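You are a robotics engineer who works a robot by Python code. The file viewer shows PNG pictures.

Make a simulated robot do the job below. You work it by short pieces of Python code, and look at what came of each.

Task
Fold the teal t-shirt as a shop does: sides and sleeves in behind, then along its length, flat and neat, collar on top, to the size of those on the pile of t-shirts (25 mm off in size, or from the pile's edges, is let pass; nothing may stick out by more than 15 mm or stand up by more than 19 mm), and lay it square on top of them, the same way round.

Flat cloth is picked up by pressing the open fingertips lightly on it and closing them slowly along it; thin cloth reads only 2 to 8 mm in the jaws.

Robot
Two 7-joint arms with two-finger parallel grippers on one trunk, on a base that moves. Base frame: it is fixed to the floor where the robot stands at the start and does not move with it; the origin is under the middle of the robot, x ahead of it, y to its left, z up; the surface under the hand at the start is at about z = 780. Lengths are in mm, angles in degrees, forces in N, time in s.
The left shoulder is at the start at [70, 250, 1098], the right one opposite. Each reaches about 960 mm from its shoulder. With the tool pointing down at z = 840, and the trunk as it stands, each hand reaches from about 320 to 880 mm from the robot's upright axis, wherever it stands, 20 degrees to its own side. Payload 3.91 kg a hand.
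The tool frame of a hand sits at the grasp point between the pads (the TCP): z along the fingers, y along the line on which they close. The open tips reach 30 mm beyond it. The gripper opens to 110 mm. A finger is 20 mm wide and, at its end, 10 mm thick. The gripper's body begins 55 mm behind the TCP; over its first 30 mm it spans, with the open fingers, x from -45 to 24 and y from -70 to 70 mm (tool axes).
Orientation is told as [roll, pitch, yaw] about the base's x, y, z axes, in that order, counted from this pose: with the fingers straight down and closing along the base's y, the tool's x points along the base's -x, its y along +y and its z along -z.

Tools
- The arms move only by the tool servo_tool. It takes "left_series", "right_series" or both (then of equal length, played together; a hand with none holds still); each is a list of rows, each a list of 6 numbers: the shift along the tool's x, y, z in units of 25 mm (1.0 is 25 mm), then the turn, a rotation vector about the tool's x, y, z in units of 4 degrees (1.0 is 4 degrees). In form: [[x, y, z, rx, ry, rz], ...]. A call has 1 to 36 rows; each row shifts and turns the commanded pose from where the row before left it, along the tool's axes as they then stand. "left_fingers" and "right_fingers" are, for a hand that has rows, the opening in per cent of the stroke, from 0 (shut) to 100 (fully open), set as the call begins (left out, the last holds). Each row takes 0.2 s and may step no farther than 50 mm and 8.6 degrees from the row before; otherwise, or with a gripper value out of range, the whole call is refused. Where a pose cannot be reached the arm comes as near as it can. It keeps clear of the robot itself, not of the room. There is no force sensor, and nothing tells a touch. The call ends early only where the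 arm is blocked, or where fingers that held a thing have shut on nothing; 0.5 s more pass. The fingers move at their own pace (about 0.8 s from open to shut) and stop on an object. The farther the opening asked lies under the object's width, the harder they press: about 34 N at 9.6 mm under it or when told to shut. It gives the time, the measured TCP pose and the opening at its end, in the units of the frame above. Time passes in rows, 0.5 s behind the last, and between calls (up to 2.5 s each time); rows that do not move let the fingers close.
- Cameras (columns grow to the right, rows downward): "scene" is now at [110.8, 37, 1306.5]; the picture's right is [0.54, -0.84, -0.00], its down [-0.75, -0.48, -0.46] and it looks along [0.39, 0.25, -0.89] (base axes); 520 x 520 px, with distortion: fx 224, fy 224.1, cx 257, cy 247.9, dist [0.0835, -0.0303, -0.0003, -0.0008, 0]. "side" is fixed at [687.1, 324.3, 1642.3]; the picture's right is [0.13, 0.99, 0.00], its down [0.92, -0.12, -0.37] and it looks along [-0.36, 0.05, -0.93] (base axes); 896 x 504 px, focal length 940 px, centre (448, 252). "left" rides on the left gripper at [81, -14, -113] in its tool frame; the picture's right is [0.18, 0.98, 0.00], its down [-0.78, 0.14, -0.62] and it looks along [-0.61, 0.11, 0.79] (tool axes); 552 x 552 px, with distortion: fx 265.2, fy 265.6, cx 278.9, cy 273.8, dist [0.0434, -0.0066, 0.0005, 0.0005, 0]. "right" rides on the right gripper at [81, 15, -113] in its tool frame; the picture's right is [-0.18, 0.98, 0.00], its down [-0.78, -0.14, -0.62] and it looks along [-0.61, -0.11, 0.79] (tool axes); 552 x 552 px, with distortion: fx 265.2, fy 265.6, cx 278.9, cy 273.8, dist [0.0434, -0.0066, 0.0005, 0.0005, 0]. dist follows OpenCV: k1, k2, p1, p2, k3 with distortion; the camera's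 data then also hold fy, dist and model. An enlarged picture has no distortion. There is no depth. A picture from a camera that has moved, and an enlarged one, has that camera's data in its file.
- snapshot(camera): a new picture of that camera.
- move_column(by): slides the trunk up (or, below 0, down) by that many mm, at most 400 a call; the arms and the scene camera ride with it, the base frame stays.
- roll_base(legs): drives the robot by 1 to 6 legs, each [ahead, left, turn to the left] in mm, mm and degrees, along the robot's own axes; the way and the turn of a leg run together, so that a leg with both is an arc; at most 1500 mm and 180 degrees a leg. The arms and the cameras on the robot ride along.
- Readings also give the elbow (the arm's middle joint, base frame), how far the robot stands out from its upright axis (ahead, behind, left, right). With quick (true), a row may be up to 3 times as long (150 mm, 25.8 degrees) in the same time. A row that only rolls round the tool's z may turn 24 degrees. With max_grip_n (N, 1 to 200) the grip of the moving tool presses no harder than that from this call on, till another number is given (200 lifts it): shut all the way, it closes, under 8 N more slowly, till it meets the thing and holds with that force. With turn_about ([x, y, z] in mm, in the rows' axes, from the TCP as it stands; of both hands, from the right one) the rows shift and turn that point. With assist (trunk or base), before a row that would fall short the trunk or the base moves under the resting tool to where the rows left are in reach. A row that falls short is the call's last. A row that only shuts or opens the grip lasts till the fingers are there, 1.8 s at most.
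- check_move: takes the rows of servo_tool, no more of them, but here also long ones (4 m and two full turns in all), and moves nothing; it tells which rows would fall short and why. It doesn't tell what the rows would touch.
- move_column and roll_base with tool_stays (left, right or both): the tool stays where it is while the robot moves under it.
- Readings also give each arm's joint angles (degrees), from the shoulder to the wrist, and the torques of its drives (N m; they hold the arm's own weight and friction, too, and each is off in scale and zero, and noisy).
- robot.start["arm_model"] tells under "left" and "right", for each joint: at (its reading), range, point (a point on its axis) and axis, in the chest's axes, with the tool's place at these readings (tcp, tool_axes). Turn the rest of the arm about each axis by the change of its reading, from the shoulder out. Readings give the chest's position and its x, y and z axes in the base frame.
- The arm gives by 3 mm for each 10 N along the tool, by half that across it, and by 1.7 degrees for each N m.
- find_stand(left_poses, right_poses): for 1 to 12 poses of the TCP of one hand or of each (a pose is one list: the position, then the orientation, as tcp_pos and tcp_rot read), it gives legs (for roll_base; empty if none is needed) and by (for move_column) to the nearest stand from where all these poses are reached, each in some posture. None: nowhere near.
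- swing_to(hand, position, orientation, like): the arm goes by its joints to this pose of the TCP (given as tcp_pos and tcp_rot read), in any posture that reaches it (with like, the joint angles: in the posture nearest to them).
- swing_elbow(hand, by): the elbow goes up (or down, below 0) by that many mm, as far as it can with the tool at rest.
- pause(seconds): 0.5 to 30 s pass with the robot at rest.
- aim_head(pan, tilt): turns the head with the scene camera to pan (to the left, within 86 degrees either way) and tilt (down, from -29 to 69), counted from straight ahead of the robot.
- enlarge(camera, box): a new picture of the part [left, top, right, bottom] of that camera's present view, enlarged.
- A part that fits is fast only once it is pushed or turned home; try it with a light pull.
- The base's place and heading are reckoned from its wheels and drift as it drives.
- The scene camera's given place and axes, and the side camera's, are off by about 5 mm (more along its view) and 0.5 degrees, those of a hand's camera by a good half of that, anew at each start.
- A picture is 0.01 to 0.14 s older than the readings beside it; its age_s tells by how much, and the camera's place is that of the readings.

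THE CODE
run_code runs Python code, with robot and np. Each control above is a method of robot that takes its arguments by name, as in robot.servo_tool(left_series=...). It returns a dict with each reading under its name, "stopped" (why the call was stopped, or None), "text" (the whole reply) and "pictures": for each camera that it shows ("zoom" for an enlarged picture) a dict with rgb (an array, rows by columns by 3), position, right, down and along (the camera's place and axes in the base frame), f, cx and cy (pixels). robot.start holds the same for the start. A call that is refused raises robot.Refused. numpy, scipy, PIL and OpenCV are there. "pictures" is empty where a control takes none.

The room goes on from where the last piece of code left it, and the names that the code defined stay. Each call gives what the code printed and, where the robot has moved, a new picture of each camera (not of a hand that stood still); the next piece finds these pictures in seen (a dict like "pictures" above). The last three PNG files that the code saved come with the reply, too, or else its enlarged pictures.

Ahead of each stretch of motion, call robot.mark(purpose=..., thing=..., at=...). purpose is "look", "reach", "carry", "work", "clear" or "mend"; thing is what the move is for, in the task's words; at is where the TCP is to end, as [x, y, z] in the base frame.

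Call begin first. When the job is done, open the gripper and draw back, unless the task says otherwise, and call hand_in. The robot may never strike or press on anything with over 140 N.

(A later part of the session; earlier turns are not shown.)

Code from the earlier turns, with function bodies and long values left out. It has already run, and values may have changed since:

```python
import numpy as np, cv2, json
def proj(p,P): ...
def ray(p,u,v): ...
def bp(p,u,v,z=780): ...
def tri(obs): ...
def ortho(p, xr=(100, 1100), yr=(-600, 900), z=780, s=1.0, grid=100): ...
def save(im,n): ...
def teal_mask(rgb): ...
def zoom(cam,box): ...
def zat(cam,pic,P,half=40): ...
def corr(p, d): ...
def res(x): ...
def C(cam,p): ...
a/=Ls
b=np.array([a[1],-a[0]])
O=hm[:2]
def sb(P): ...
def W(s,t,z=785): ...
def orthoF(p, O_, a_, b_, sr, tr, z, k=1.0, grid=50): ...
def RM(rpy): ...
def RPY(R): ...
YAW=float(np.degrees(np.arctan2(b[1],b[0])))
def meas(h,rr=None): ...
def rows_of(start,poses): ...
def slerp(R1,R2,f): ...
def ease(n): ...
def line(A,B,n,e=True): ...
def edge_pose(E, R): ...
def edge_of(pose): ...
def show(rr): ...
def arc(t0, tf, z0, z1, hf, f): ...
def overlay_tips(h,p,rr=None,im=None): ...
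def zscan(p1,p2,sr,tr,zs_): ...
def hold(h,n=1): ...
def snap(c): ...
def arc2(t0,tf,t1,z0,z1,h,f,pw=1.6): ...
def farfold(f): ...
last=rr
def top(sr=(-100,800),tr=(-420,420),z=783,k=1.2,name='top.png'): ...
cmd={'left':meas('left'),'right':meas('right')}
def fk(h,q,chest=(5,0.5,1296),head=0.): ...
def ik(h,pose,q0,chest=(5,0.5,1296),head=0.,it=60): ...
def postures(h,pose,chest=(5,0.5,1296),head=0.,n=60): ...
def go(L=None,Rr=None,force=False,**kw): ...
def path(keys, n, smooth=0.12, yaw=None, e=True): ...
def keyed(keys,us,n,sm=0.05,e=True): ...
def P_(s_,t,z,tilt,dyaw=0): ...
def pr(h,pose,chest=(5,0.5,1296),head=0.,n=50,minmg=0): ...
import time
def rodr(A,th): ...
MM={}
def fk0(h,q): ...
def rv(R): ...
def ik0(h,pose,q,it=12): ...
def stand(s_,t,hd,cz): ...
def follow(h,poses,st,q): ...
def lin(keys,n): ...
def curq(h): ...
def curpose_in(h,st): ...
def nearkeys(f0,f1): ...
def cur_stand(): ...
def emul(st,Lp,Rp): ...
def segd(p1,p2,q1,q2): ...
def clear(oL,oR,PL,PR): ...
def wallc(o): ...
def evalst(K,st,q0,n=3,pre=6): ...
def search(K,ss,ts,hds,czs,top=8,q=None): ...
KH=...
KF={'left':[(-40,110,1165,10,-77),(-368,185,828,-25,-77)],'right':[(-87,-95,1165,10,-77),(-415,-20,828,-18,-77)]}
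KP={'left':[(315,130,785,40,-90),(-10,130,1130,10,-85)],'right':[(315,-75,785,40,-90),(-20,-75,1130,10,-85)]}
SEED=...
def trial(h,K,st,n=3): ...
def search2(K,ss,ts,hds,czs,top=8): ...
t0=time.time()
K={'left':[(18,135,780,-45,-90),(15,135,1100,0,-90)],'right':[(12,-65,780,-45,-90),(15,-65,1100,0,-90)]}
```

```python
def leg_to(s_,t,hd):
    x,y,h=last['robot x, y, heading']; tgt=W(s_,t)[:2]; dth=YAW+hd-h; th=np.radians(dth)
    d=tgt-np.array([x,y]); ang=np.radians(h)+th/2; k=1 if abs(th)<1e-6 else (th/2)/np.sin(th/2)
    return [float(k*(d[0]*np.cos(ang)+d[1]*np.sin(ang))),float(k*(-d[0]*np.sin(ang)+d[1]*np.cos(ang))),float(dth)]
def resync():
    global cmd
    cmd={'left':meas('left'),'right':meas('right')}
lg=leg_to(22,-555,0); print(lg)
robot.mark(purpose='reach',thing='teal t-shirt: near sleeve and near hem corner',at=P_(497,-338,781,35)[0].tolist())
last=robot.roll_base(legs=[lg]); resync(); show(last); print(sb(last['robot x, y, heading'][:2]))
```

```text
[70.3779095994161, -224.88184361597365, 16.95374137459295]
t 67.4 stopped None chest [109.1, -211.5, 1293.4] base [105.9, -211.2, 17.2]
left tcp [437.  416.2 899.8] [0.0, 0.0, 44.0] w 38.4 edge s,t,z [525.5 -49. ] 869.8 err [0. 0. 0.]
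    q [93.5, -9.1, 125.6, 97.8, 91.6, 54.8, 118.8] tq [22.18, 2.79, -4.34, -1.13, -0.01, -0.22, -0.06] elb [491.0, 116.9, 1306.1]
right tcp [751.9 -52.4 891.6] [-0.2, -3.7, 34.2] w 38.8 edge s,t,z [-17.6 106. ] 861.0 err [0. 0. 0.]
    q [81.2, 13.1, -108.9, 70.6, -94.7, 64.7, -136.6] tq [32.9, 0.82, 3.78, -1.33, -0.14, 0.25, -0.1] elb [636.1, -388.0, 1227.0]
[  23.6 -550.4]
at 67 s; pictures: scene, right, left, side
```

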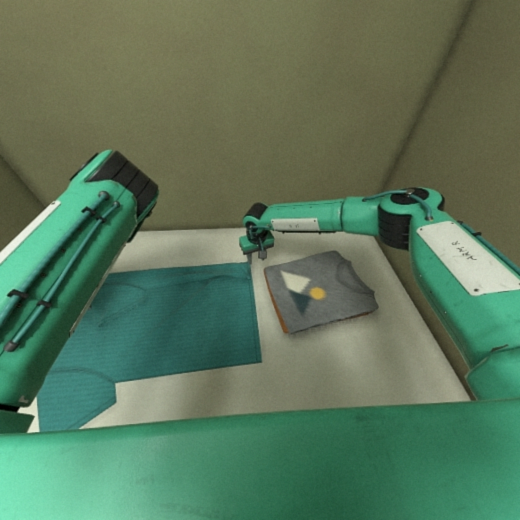

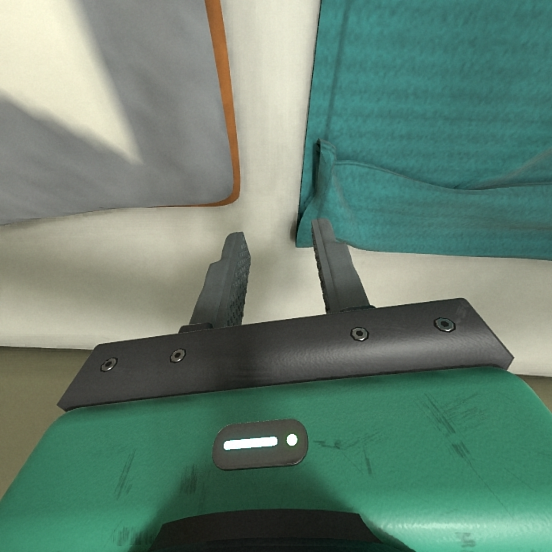

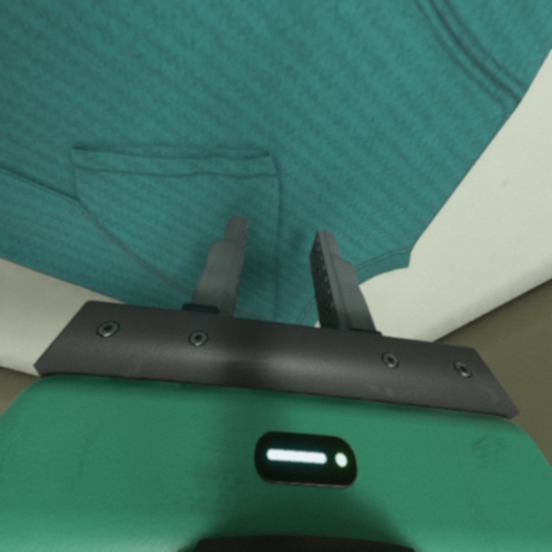

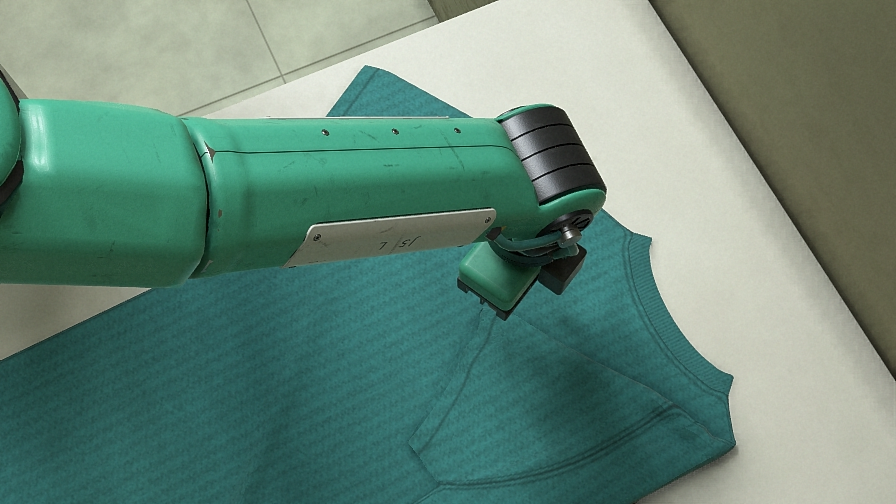

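```python
zp2=zoom('scene',[255,225,390,360]); save(zp2['rgb'],'a.png')
HB={h:seen[h] for h in ('left','right')}; SB=seen['scene']
save(orthoF(C('scene',SB),O,a,b,(-620,800),(-420,420),781,0.9,50),'b.png')
save(np.hstack([orthoF(C('left',HB['left']),O,a,b,(330,730),(-230,170),784,1.5,50),orthoF(C('right',HB['right']),O,a,b,(-200,200),(-100,300),784,1.5,50)]),'c.png')
```

```text
at 67 s; pictures: a.png, b.png, c.png
```

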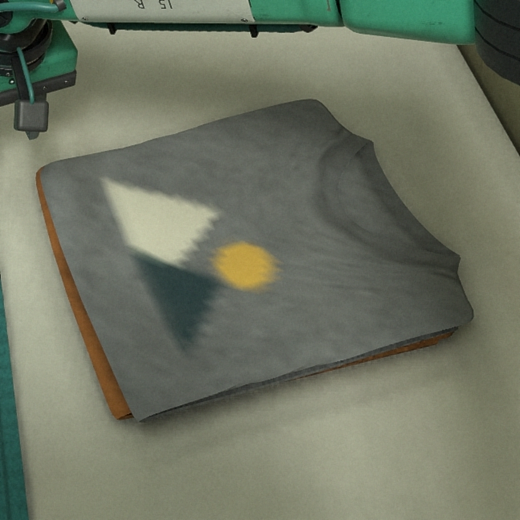

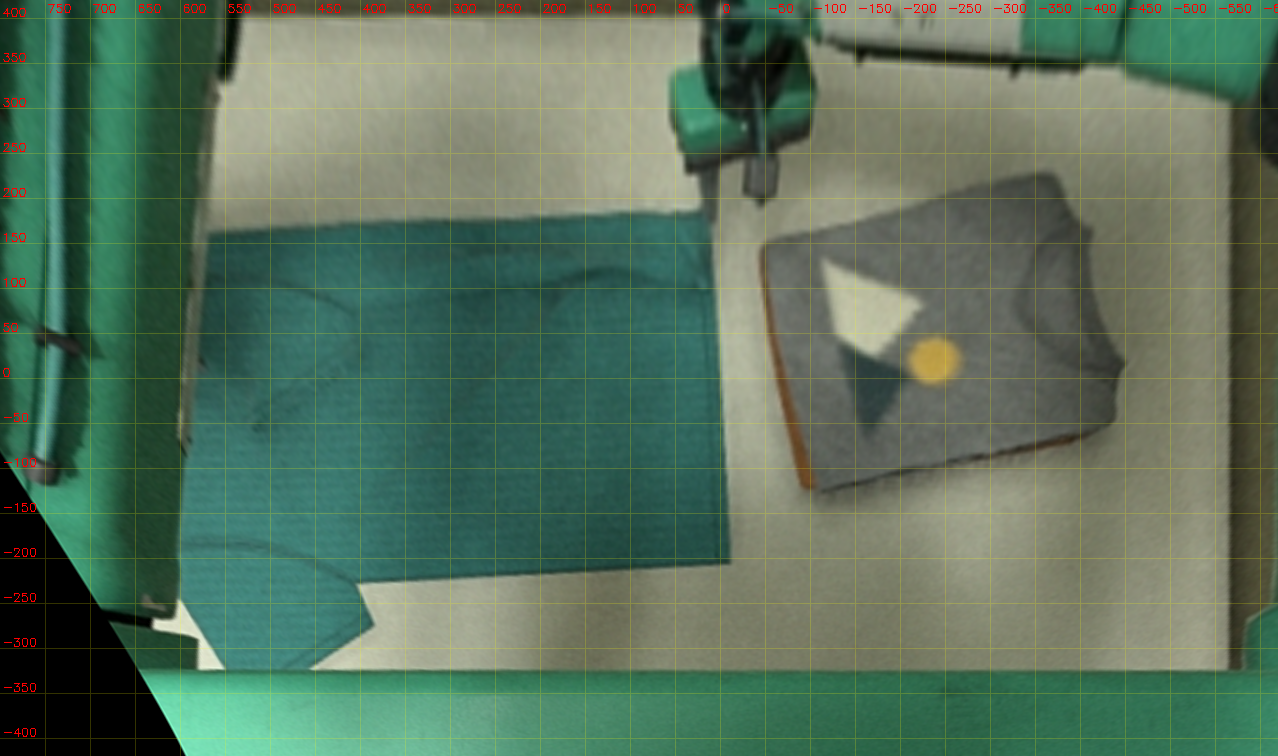

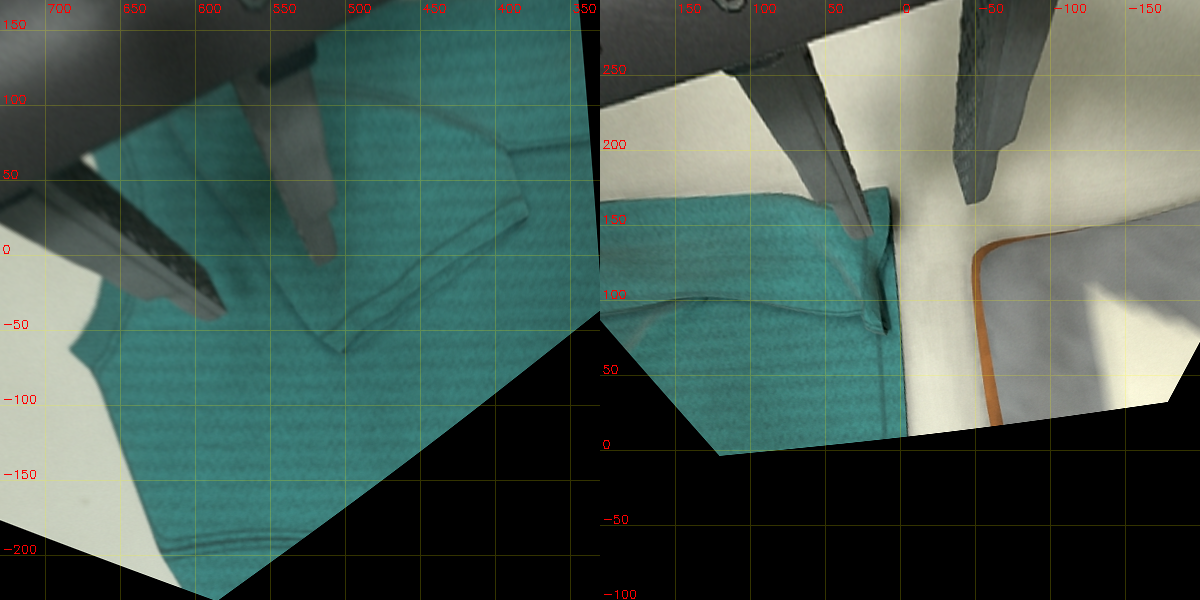

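```python
Ls=line(cmd['left'],P_(498,-345,905,35),12); Rs=line(cmd['right'],P_(17,-212,905,35),12)
robot.mark(purpose='reach',thing='teal t-shirt: near sleeve and near hem corner',at=P_(498,-338,781,35)[0].tolist())
rr=go(Ls,Rs,lf=33,rf=33,quiet=True)
H1={h:snap(h) for h in ('left','right')}
last=robot.move_column(by=-63); resync(); show(last)
H2={h:snap(h) for h in ('left','right')}
save(np.hstack([orthoF(C('left',H2['left']),O,a,b,(360,660),(-420,-170),783,2,20),orthoF(C('right',H2['right']),O,a,b,(-100,200),(-300,-50),781,2,20)]),'c.png')
```

```text
t 72.3 stopped None chest [106.6, -211.4, 1230.6] base [105.8, -211.1, 17.2]
left tcp [154.1 300.2 870.9] [0.0, -35.2, 17.2] w 35.4 edge s,t,z [ 498.1 -344.4] 840.6 err [0. 0. 0.]
    q [78.0, 19.7, 135.5, 139.7, 136.5, 109.2, 10.5] tq [11.15, 6.05, -2.32, 2.81, 0.23, 0.42, -0.11] elb [399.1, 293.0, 1139.0]
right tcp [ 421.9 -119.4  872.4] [-0.1, -35.0, 17.3] w 36.0 edge s,t,z [  18.1 -212.4] 842.1 err [0. 0. 0.]
    q [76.1, 5.9, -121.2, 131.9, -148.0, 101.5, -46.0] tq [19.84, 0.39, 2.02, 3.54, -0.4, 0.71, -0.09] elb [618.9, -343.0, 1124.1]
at 72 s; pictures: scene, right, left, side, c.png
```

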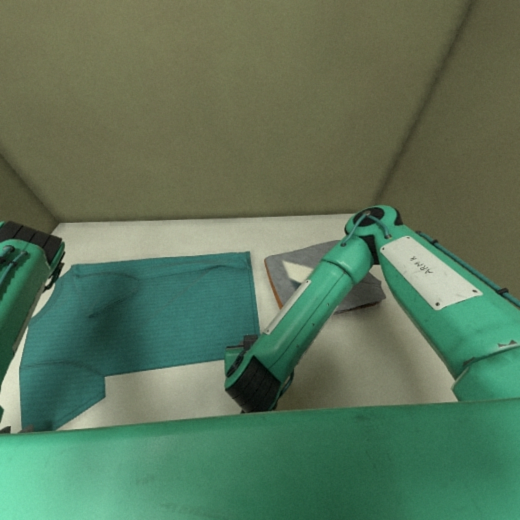

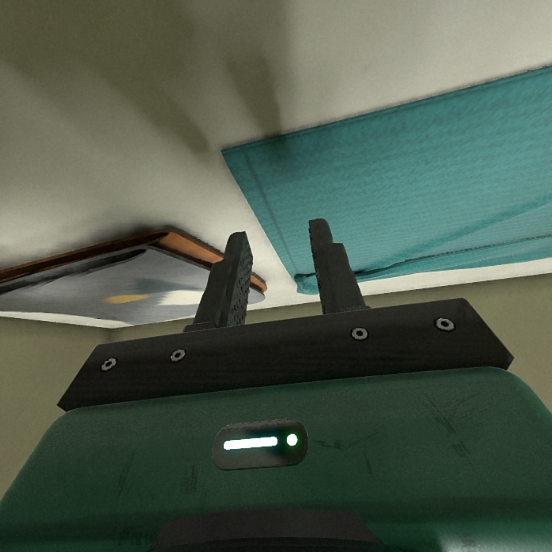

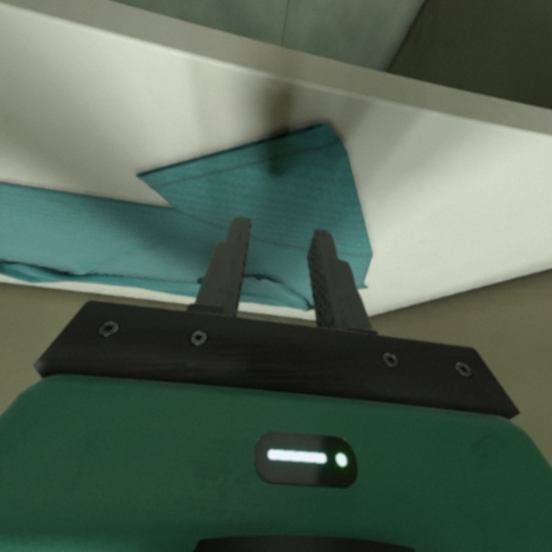

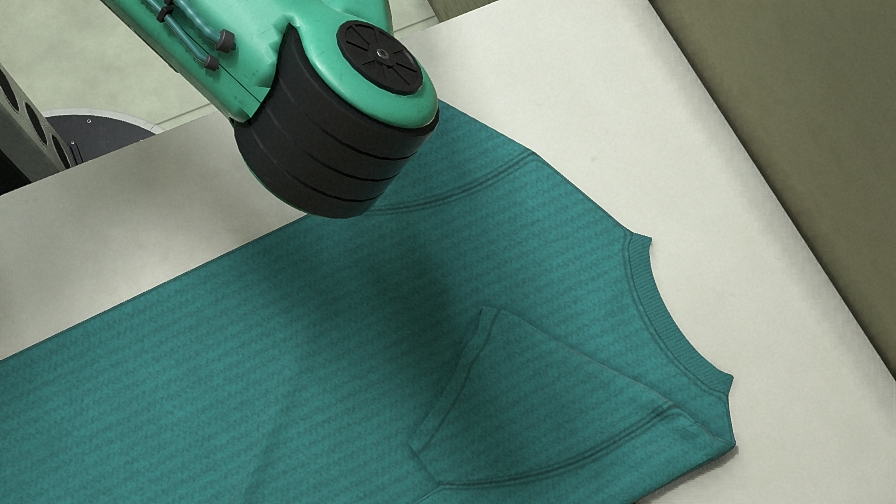

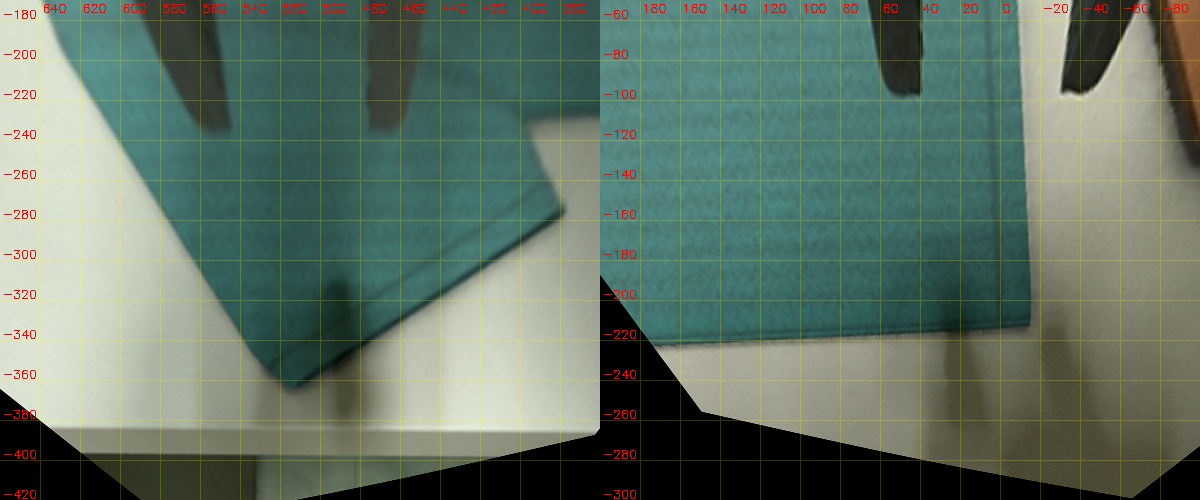

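```python
zz=np.arange(772,794,1.)
for h,sr,tr in (('left',(470,550),(-330,-270)),('right',(0,100),(-205,-150))):
    sc=zscan(C(h,H1[h]),C(h,H2[h]),sr,tr,zz); print(h,zz[sc.argmax()],np.round(sc*100))
save(zoom('right',[0,170,300,340])['rgb'],'pile_side.png'); PS=zoom('right',[0,170,300,340])
def down(h,s_,t,z,tilt,dyaw=0,n=6):
    E=edge_of(cmd[h]); s0,t0=sb(E); return line(cmd[h],P_(s_,t,z+8,tilt,dyaw),n-2)+line(P_(s_,t,z+8,tilt,dyaw),P_(s_,t,z,tilt,dyaw),2,False)
rr=go(down('left',508,-340,779,35),down('right',14,-203,777,35))
```

```text
left 786.0 [11. 16. 23. 27. 29. 34. 38. 43. 49. 55. 61. 66. 70. 72. 73. 72. 68. 63. 56. 48. 39. 29.]
right 784.0 [-4. -3.  2.  5. 10. 17. 27. 38. 50. 62. 72. 79. 81. 77. 68. 56. 44. 32. 22. 13.  6.  1.]
t 73.7 stopped None chest [105.8, -212.9, 1230.6] base [105.8, -211.2, 17.2]
left tcp [154.4 310.7 812.7] [-0.1, -35.0, 17.3] w 35.4 edge s,t,z [ 508.  -341.1] 782.4 err [-1.1 -0.3  3.4]
    q [76.5, 23.6, 143.7, 131.6, 139.9, 101.0, 8.5] tq [9.02, 6.17, -1.32, 2.01, -0.36, -1.34, -0.16] elb [380.2, 311.0, 1130.9]
right tcp [ 432.1 -121.   811.3] [-0.3, -35.4, 17.3] w 36.0 edge s,t,z [  13.5 -202.9] 781.1 err [-0.  -0.4  4. ]
    q [72.3, 6.2, -127.3, 124.9, -154.8, 95.9, -45.8] tq [14.75, -0.29, -0.71, 2.36, 0.3, -1.07, 0.0] elb [612.0, -348.0, 1098.0]
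at 74 s; pictures: scene, right, left, side, pile_side.png
```

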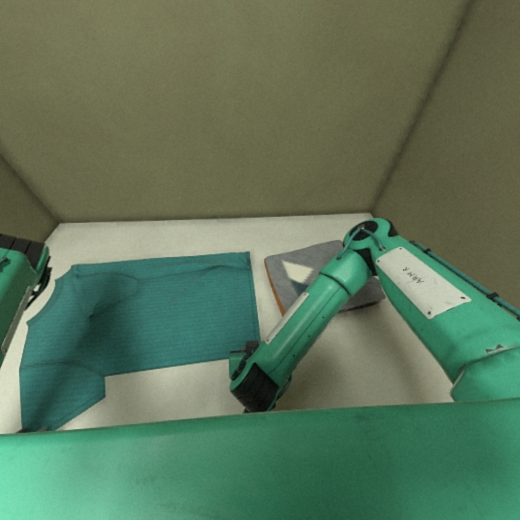

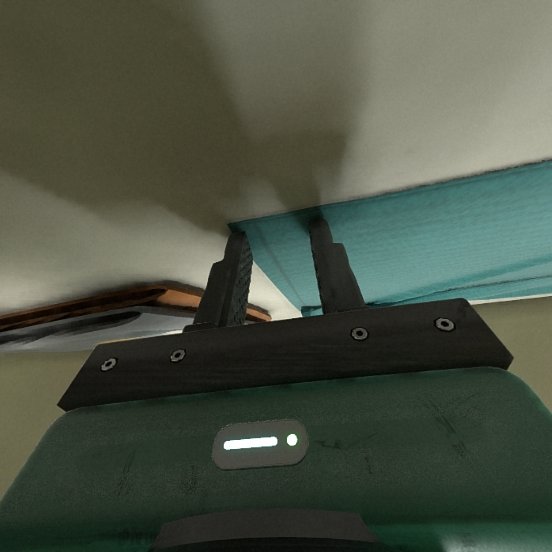

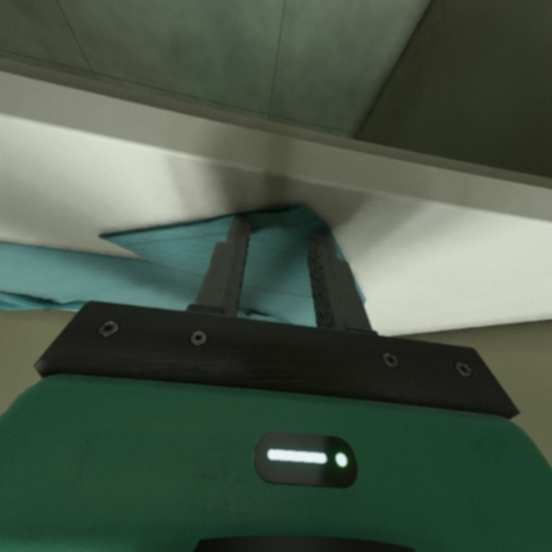

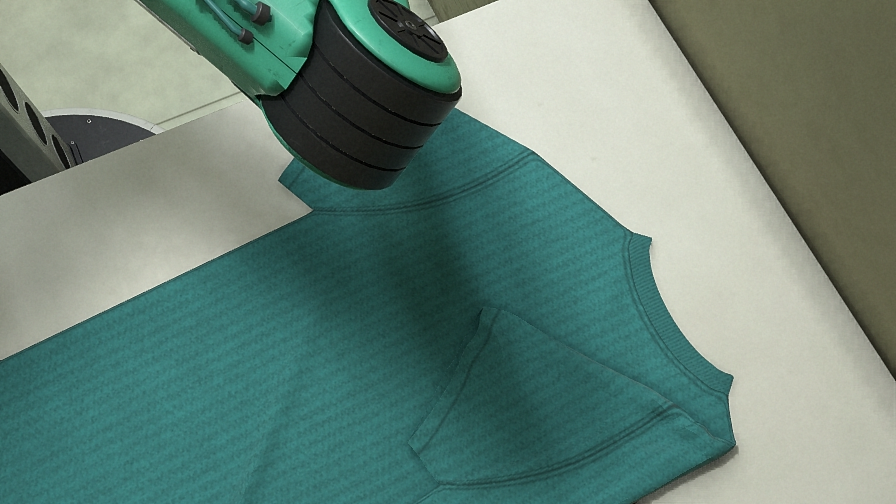

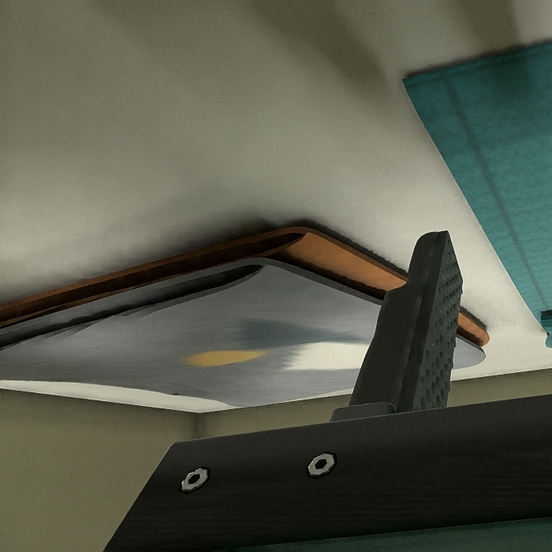

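```python
Ls=line(cmd['left'],P_(508,-333,780,35),8,False)+[P_(508,-333,780,35)]*2
Rs=line(cmd['right'],P_(29,-203,778.5,35),8,False)+[P_(29,-203,778.5,35)]*2
rr=go(Ls,Rs,lf=0,rf=0,max_grip_n=20)
save(np.hstack([zoom('left',[200,140,360,300])['rgb'],zoom('right',[200,140,360,300])['rgb']]),'a.png')
```

```text
t 76.3 stopped None chest [106.1, -212.5, 1230.0] base [105.8, -211.1, 17.2]
left tcp [160.3 312.6 812.7] [-0.3, -35.0, 17.4] w 3.4 edge s,t,z [ 508.  -334.9] 782.4 err [-1.9 -0.5  2.4]
    q [77.4, 23.1, 143.4, 131.5, 139.8, 100.2, 9.0] tq [11.0, 4.98, -1.36, 0.94, 0.16, -0.3, -0.04] elb [384.0, 309.0, 1136.0]
right tcp [ 428.1 -106.9  811.1] [0.0, -35.3, 17.2] w 2.4 edge s,t,z [  28.3 -202.6] 780.8 err [ 0.4 -0.6  2.3]
    q [71.9, 4.5, -126.2, 123.4, -153.6, 96.1, -46.0] tq [17.46, -0.31, 1.07, 3.19, -0.14, -0.62, -0.06] elb [608.0, -336.0, 1095.1]
at 76 s; pictures: scene, right, left, side, a.png
```

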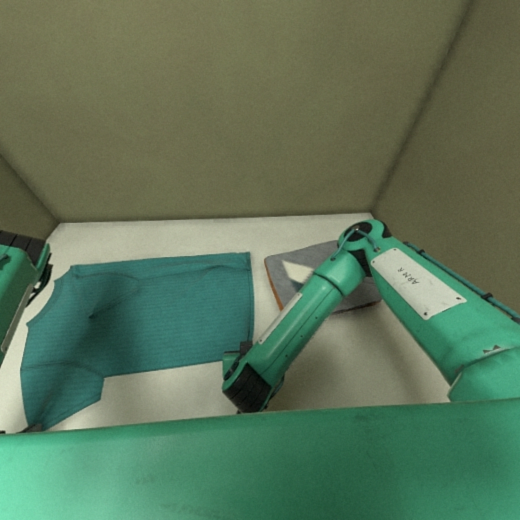

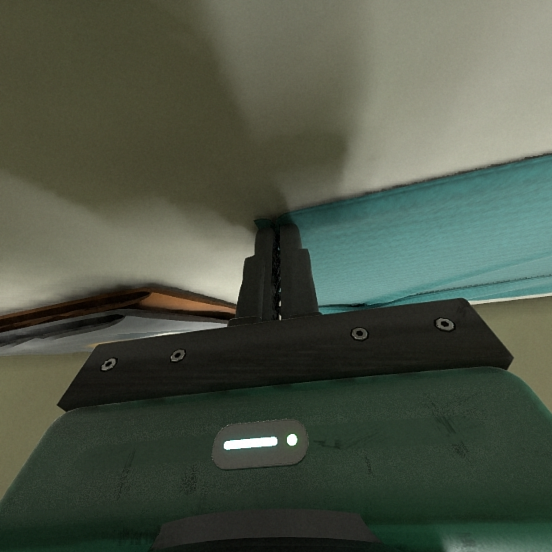

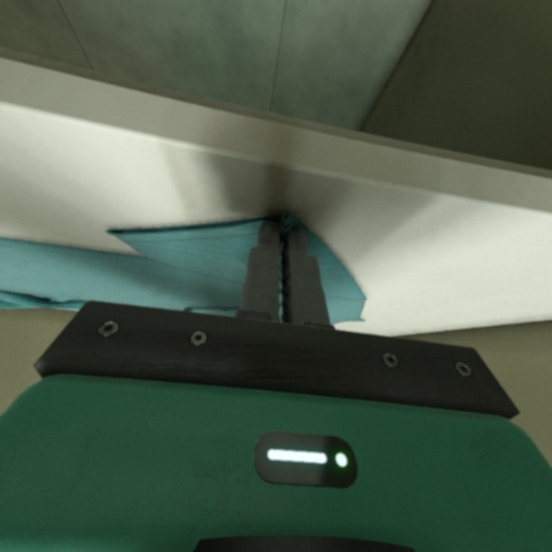

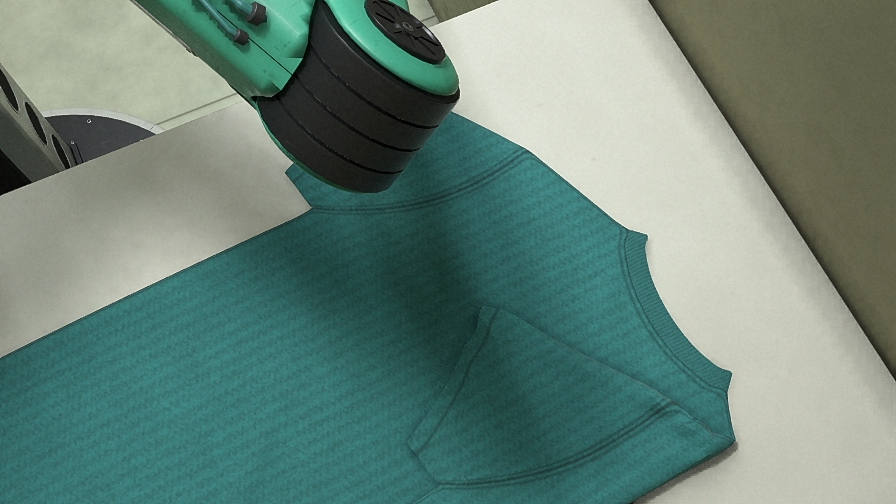

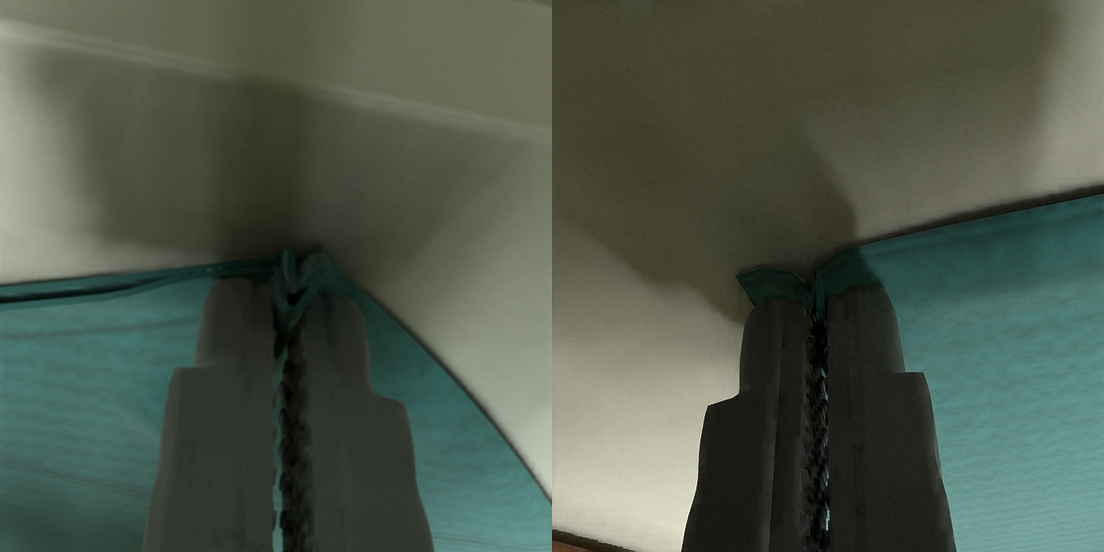

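```python
KL=[(508,-333,780,35),(532,-135,938,0),(534,22,822,-36)]; KR=[(29,-203,778.5,35),(34,-110,848,0),(38,-52,800,-36)]
Ls=keyed(KL,[0,0.55,1],22,sm=0.05); Rs=keyed(KR,[0,0.55,1],22,sm=0.05)
print(go(Ls+[P_(532,60,797,-42)],Rs+[P_(38,-30,790,-42)],check=True))
robot.mark(purpose='work',thing='teal t-shirt: fold near side and sleeve in',at=P_(532,55,797,-42)[0].tolist())
rr=go(Ls,Rs,lf=0,rf=0,max_grip_n=200)
zc=top(sr=(-100,750),tr=(-300,300),k=1.3)
sd=snap('side'); S=C('side',sd)
save(orthoF(S,O,a,b,(50,800),(-300,250),784,1.5,50),'a.png')
```

```text
left hand would fall short: row 23 (row 23: the arm is stretched; short by 5.0 mm and 1.0 degrees; the last pose is in reach with the trunk moved by -50.0 mm; with assist the robot looks for a place from which the rows are in reach)
t 82.0 stopped None chest [109.2, -211.4, 1230.0] base [105.8, -211.1, 17.2]
left tcp [511.9 447.8 853.3] [0.0, 36.2, 17.2] w 3.1 edge s,t,z [533.6  22.2] 823.2 err [ 0.4 -0.3  1.2]
    q [81.0, -1.1, 113.6, 52.0, 55.1, 90.3, 134.9] tq [25.21, 4.22, -3.72, -2.05, -0.61, 0.43, -0.04] elb [471.0, 171.9, 1160.0]
right tcp [588.3 -48.5 830.1] [0.4, 35.9, 17.4] w 2.0 edge s,t,z [ 37. -51.] 799.9 err [ 1.3 -0.8 -0. ]
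    q [72.1, 8.9, -100.0, 69.5, -71.0, 89.5, -121.3] tq [30.6, -0.48, 3.88, 0.55, 0.31, 0.78, -0.12] elb [617.0, -362.0, 1104.2]
at 82 s; pictures: scene, right, left, side, top.png, a.png
```

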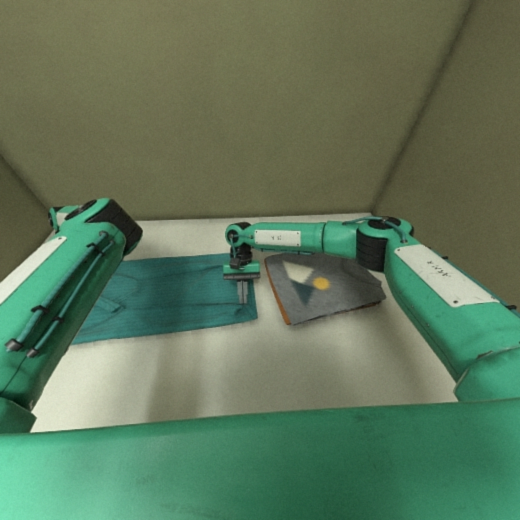

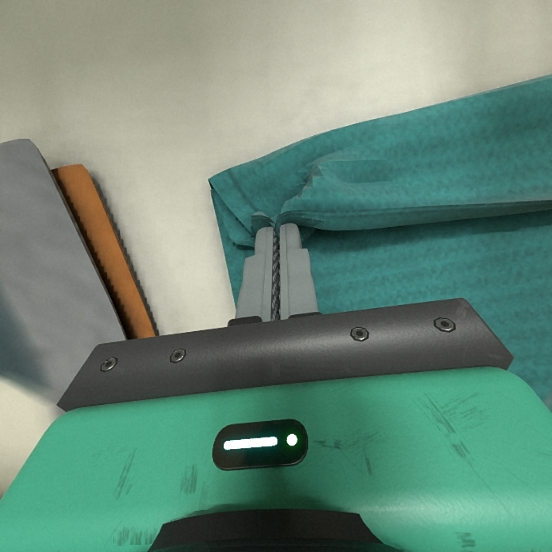

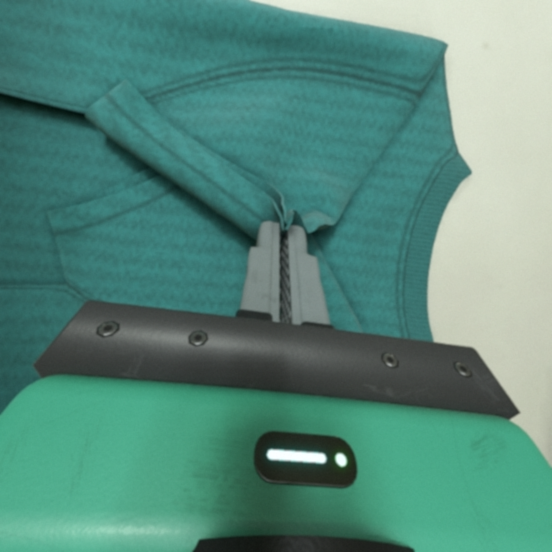

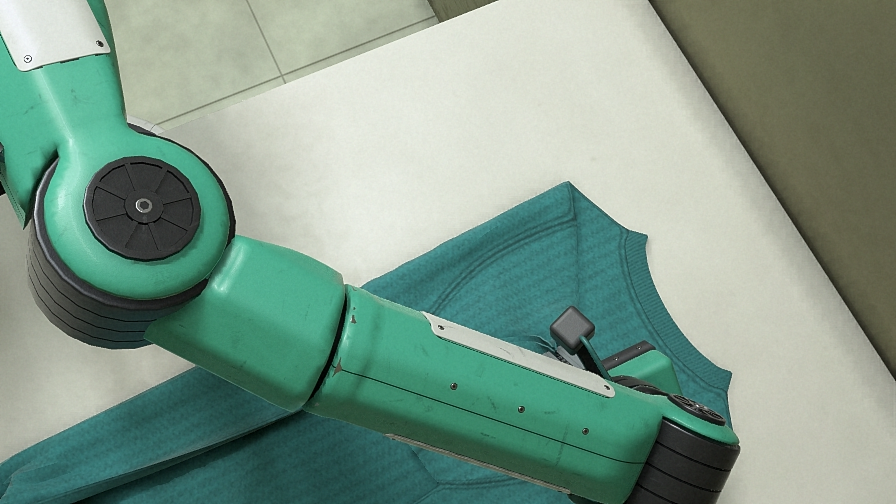

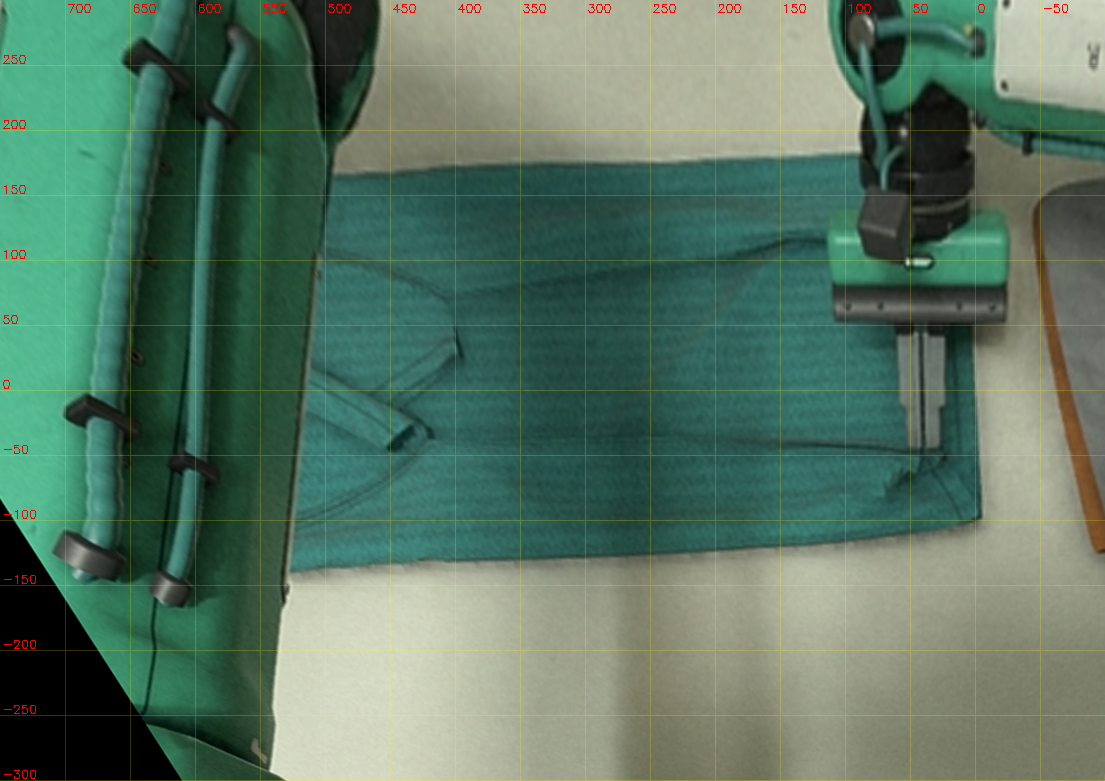

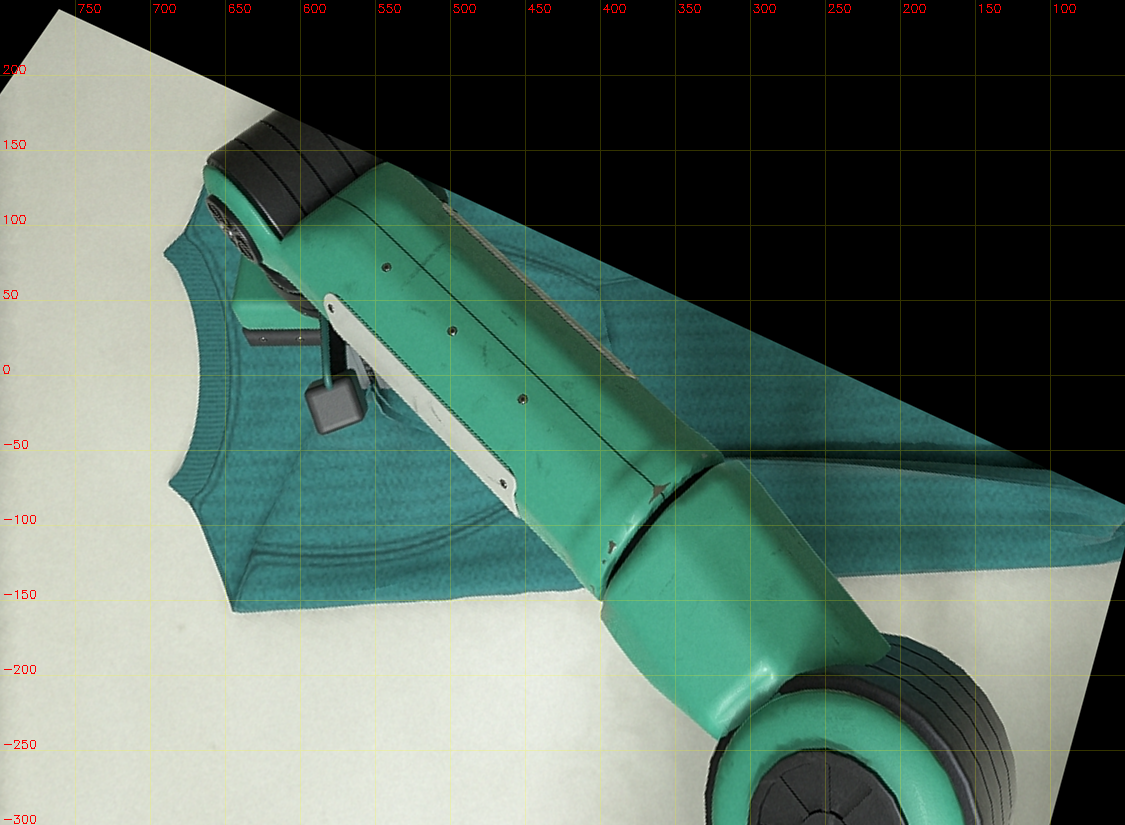

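```python
KL=[(534,22,822,-36),(526,60,820,-31),(523,80,800,-26)]; KR=[(38,-52,800,-36),(38,-36,800,-39),(38,-26,792,-42)]
Ls=keyed(KL,[0,0.6,1],7,sm=0.1); Rs=keyed(KR,[0,0.6,1],7,sm=0.1)
rr=go(Ls,Rs)
zc=top(sr=(-100,750),tr=(-300,300),k=1.3)
sd=snap('side'); S=C('side',sd)
save(orthoF(S,O,a,b,(50,800),(-300,250),787,1.5,50),'a.png')
```

```text
t 84.1 stopped None chest [109.2, -211.0, 1230.0] base [105.8, -211.2, 17.2]
left tcp [565.5 452.  831.5] [-0.3, 26.3, 17.1] w 3.1 edge s,t,z [521.6  80. ] 800.2 err [ 0.5 -1.1  0.2]
    q [80.2, 1.0, 114.8, 44.2, 60.9, 85.4, 139.7] tq [26.38, 3.68, -3.01, -2.03, -0.31, 0.06, -0.1] elb [465.1, 185.0, 1154.1]
right tcp [615.7 -39.8 821. ] [0.1, 42.1, 17.2] w 2.0 edge s,t,z [ 37.1 -25.5] 792.0 err [ 0.8 -0.7  0. ]
    q [70.3, 3.7, -99.2, 54.9, -67.6, 96.7, -129.5] tq [31.68, 0.03, 2.44, 0.5, 0.13, 0.6, -0.06] elb [604.9, -328.0, 1093.1]
at 85 s; pictures: scene, right, left, side, top.png, a.png
```

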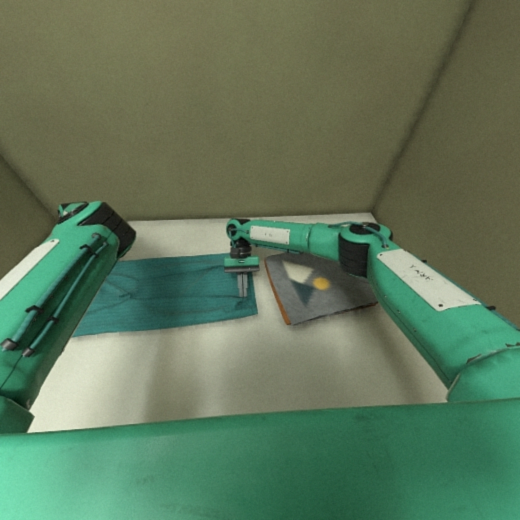

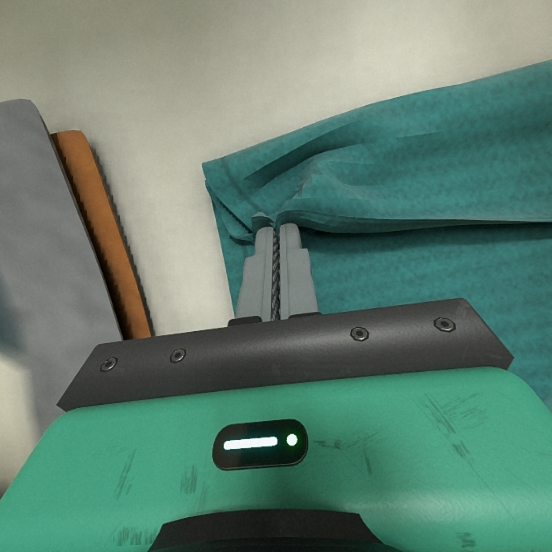

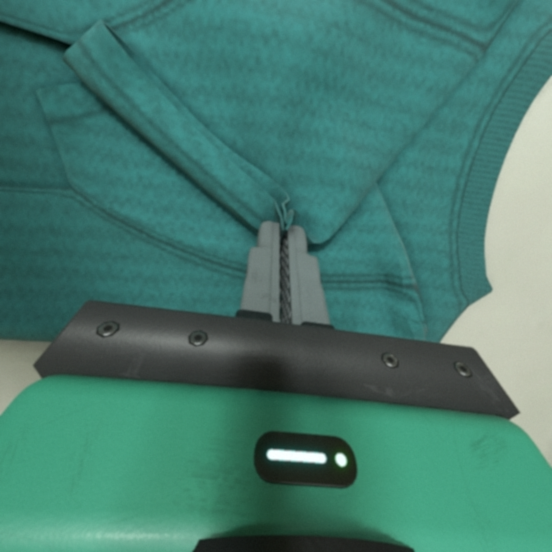

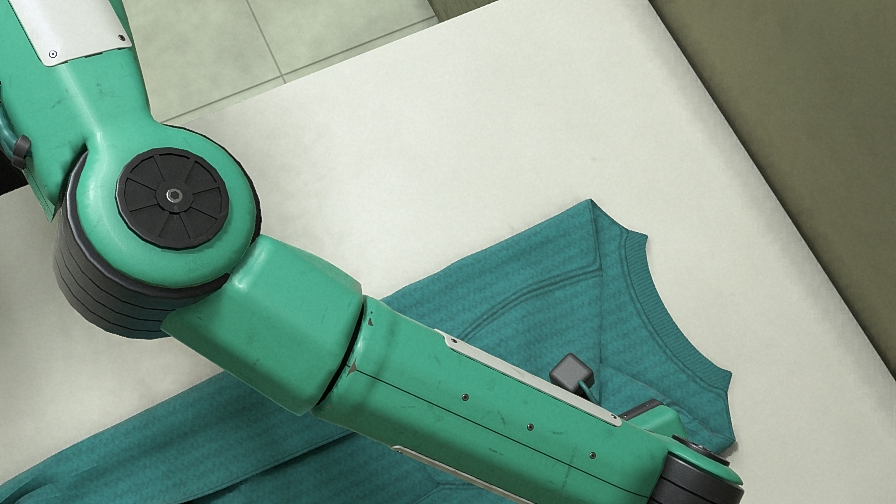

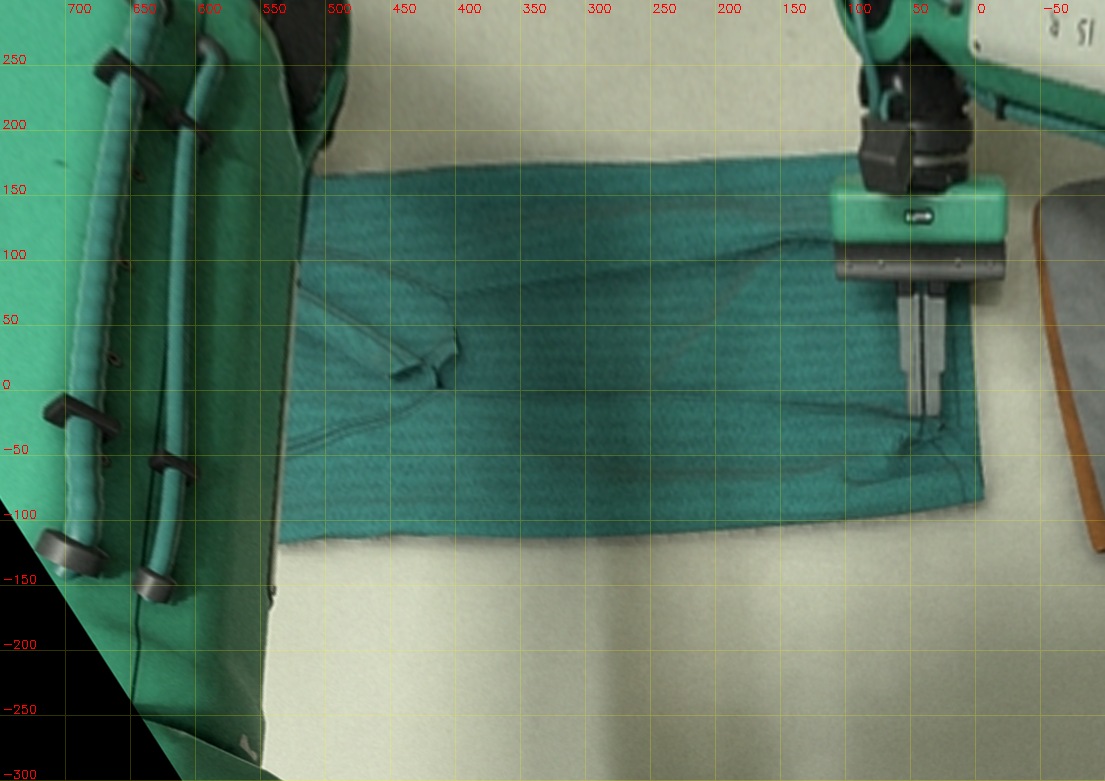

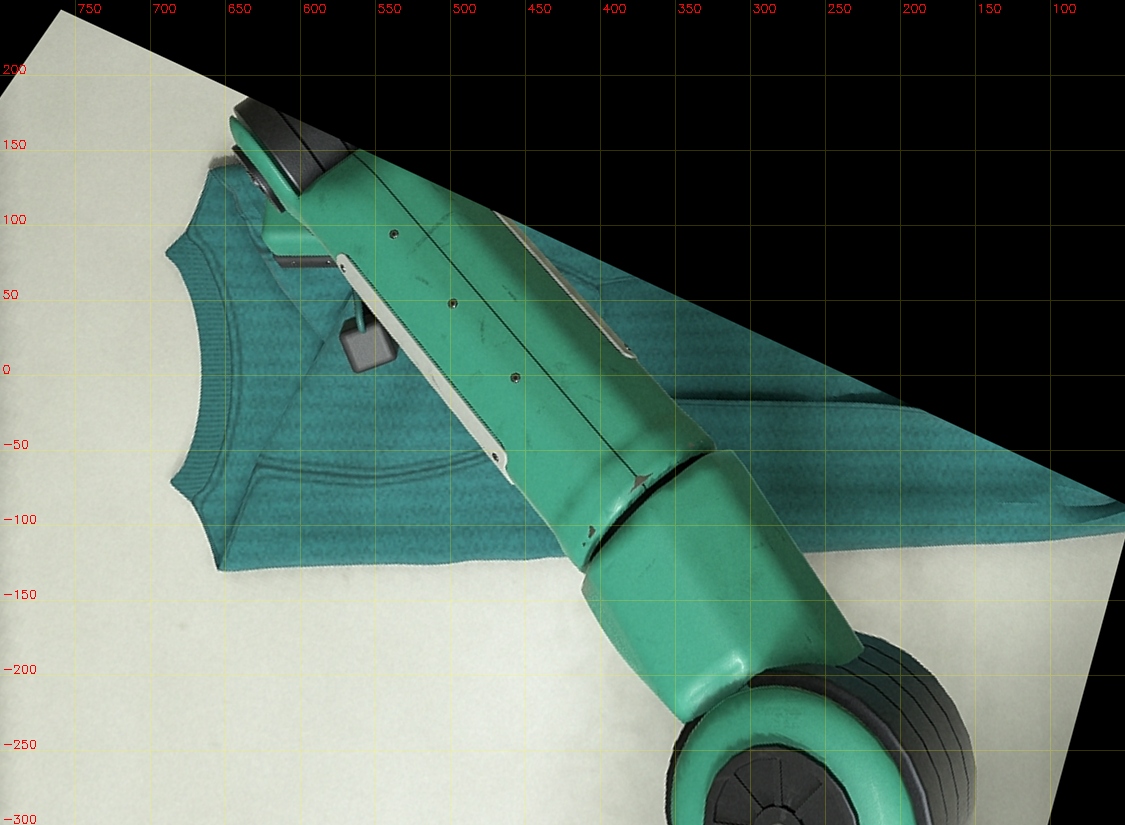

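```python
Ls=[cmd['left']]*2+keyed([(523,80,800,-26),(520,92,806,-20),(505,85,845,0)],[0,0.35,1],6)
Rs=[cmd['right']]*2+keyed([(38,-26,792,-42),(32,-14,798,-38),(25,-10,845,-15)],[0,0.35,1],6)
robot.mark(purpose='clear',thing='teal t-shirt: near flap',at=Ls[-1][0].tolist())
rr=go(Ls,Rs,lf=35,rf=40)
zc=top(sr=(-100,750),tr=(-300,300),k=1.3)
save(np.hstack([zoom('left',[20,0,400,330])['rgb'],zoom('right',[170,60,450,340])['rgb']]),'a.png')
```

```text
t 87.8 stopped None chest [109.1, -211.7, 1230.9] base [105.8, -211.2, 17.2]
left tcp [571.2 435.6 875.1] [-0.1, 0.1, 17.2] w 38.1 edge s,t,z [504.4  85.2] 845.1 err [ 0.1 -0.6  0.1]
    q [93.5, -9.2, 121.7, 76.3, 78.2, 60.8, 117.1] tq [24.5, 2.96, -4.5, -2.75, -0.1, 0.0, -0.09] elb [491.0, 117.0, 1245.0]
right tcp [621.2 -51.7 876.2] [0.0, 14.9, 17.0] w 43.5 edge s,t,z [24.1 -9.1] 844.6 err [ 1.1 -0.6 -0.4]
    q [80.7, 14.2, -102.4, 84.1, -83.6, 79.6, -111.3] tq [29.72, 0.3, 4.7, -0.12, 0.09, 0.44, -0.1] elb [637.1, -394.7, 1164.1]
at 88 s; pictures: scene, right, left, side, top.png, a.png
```

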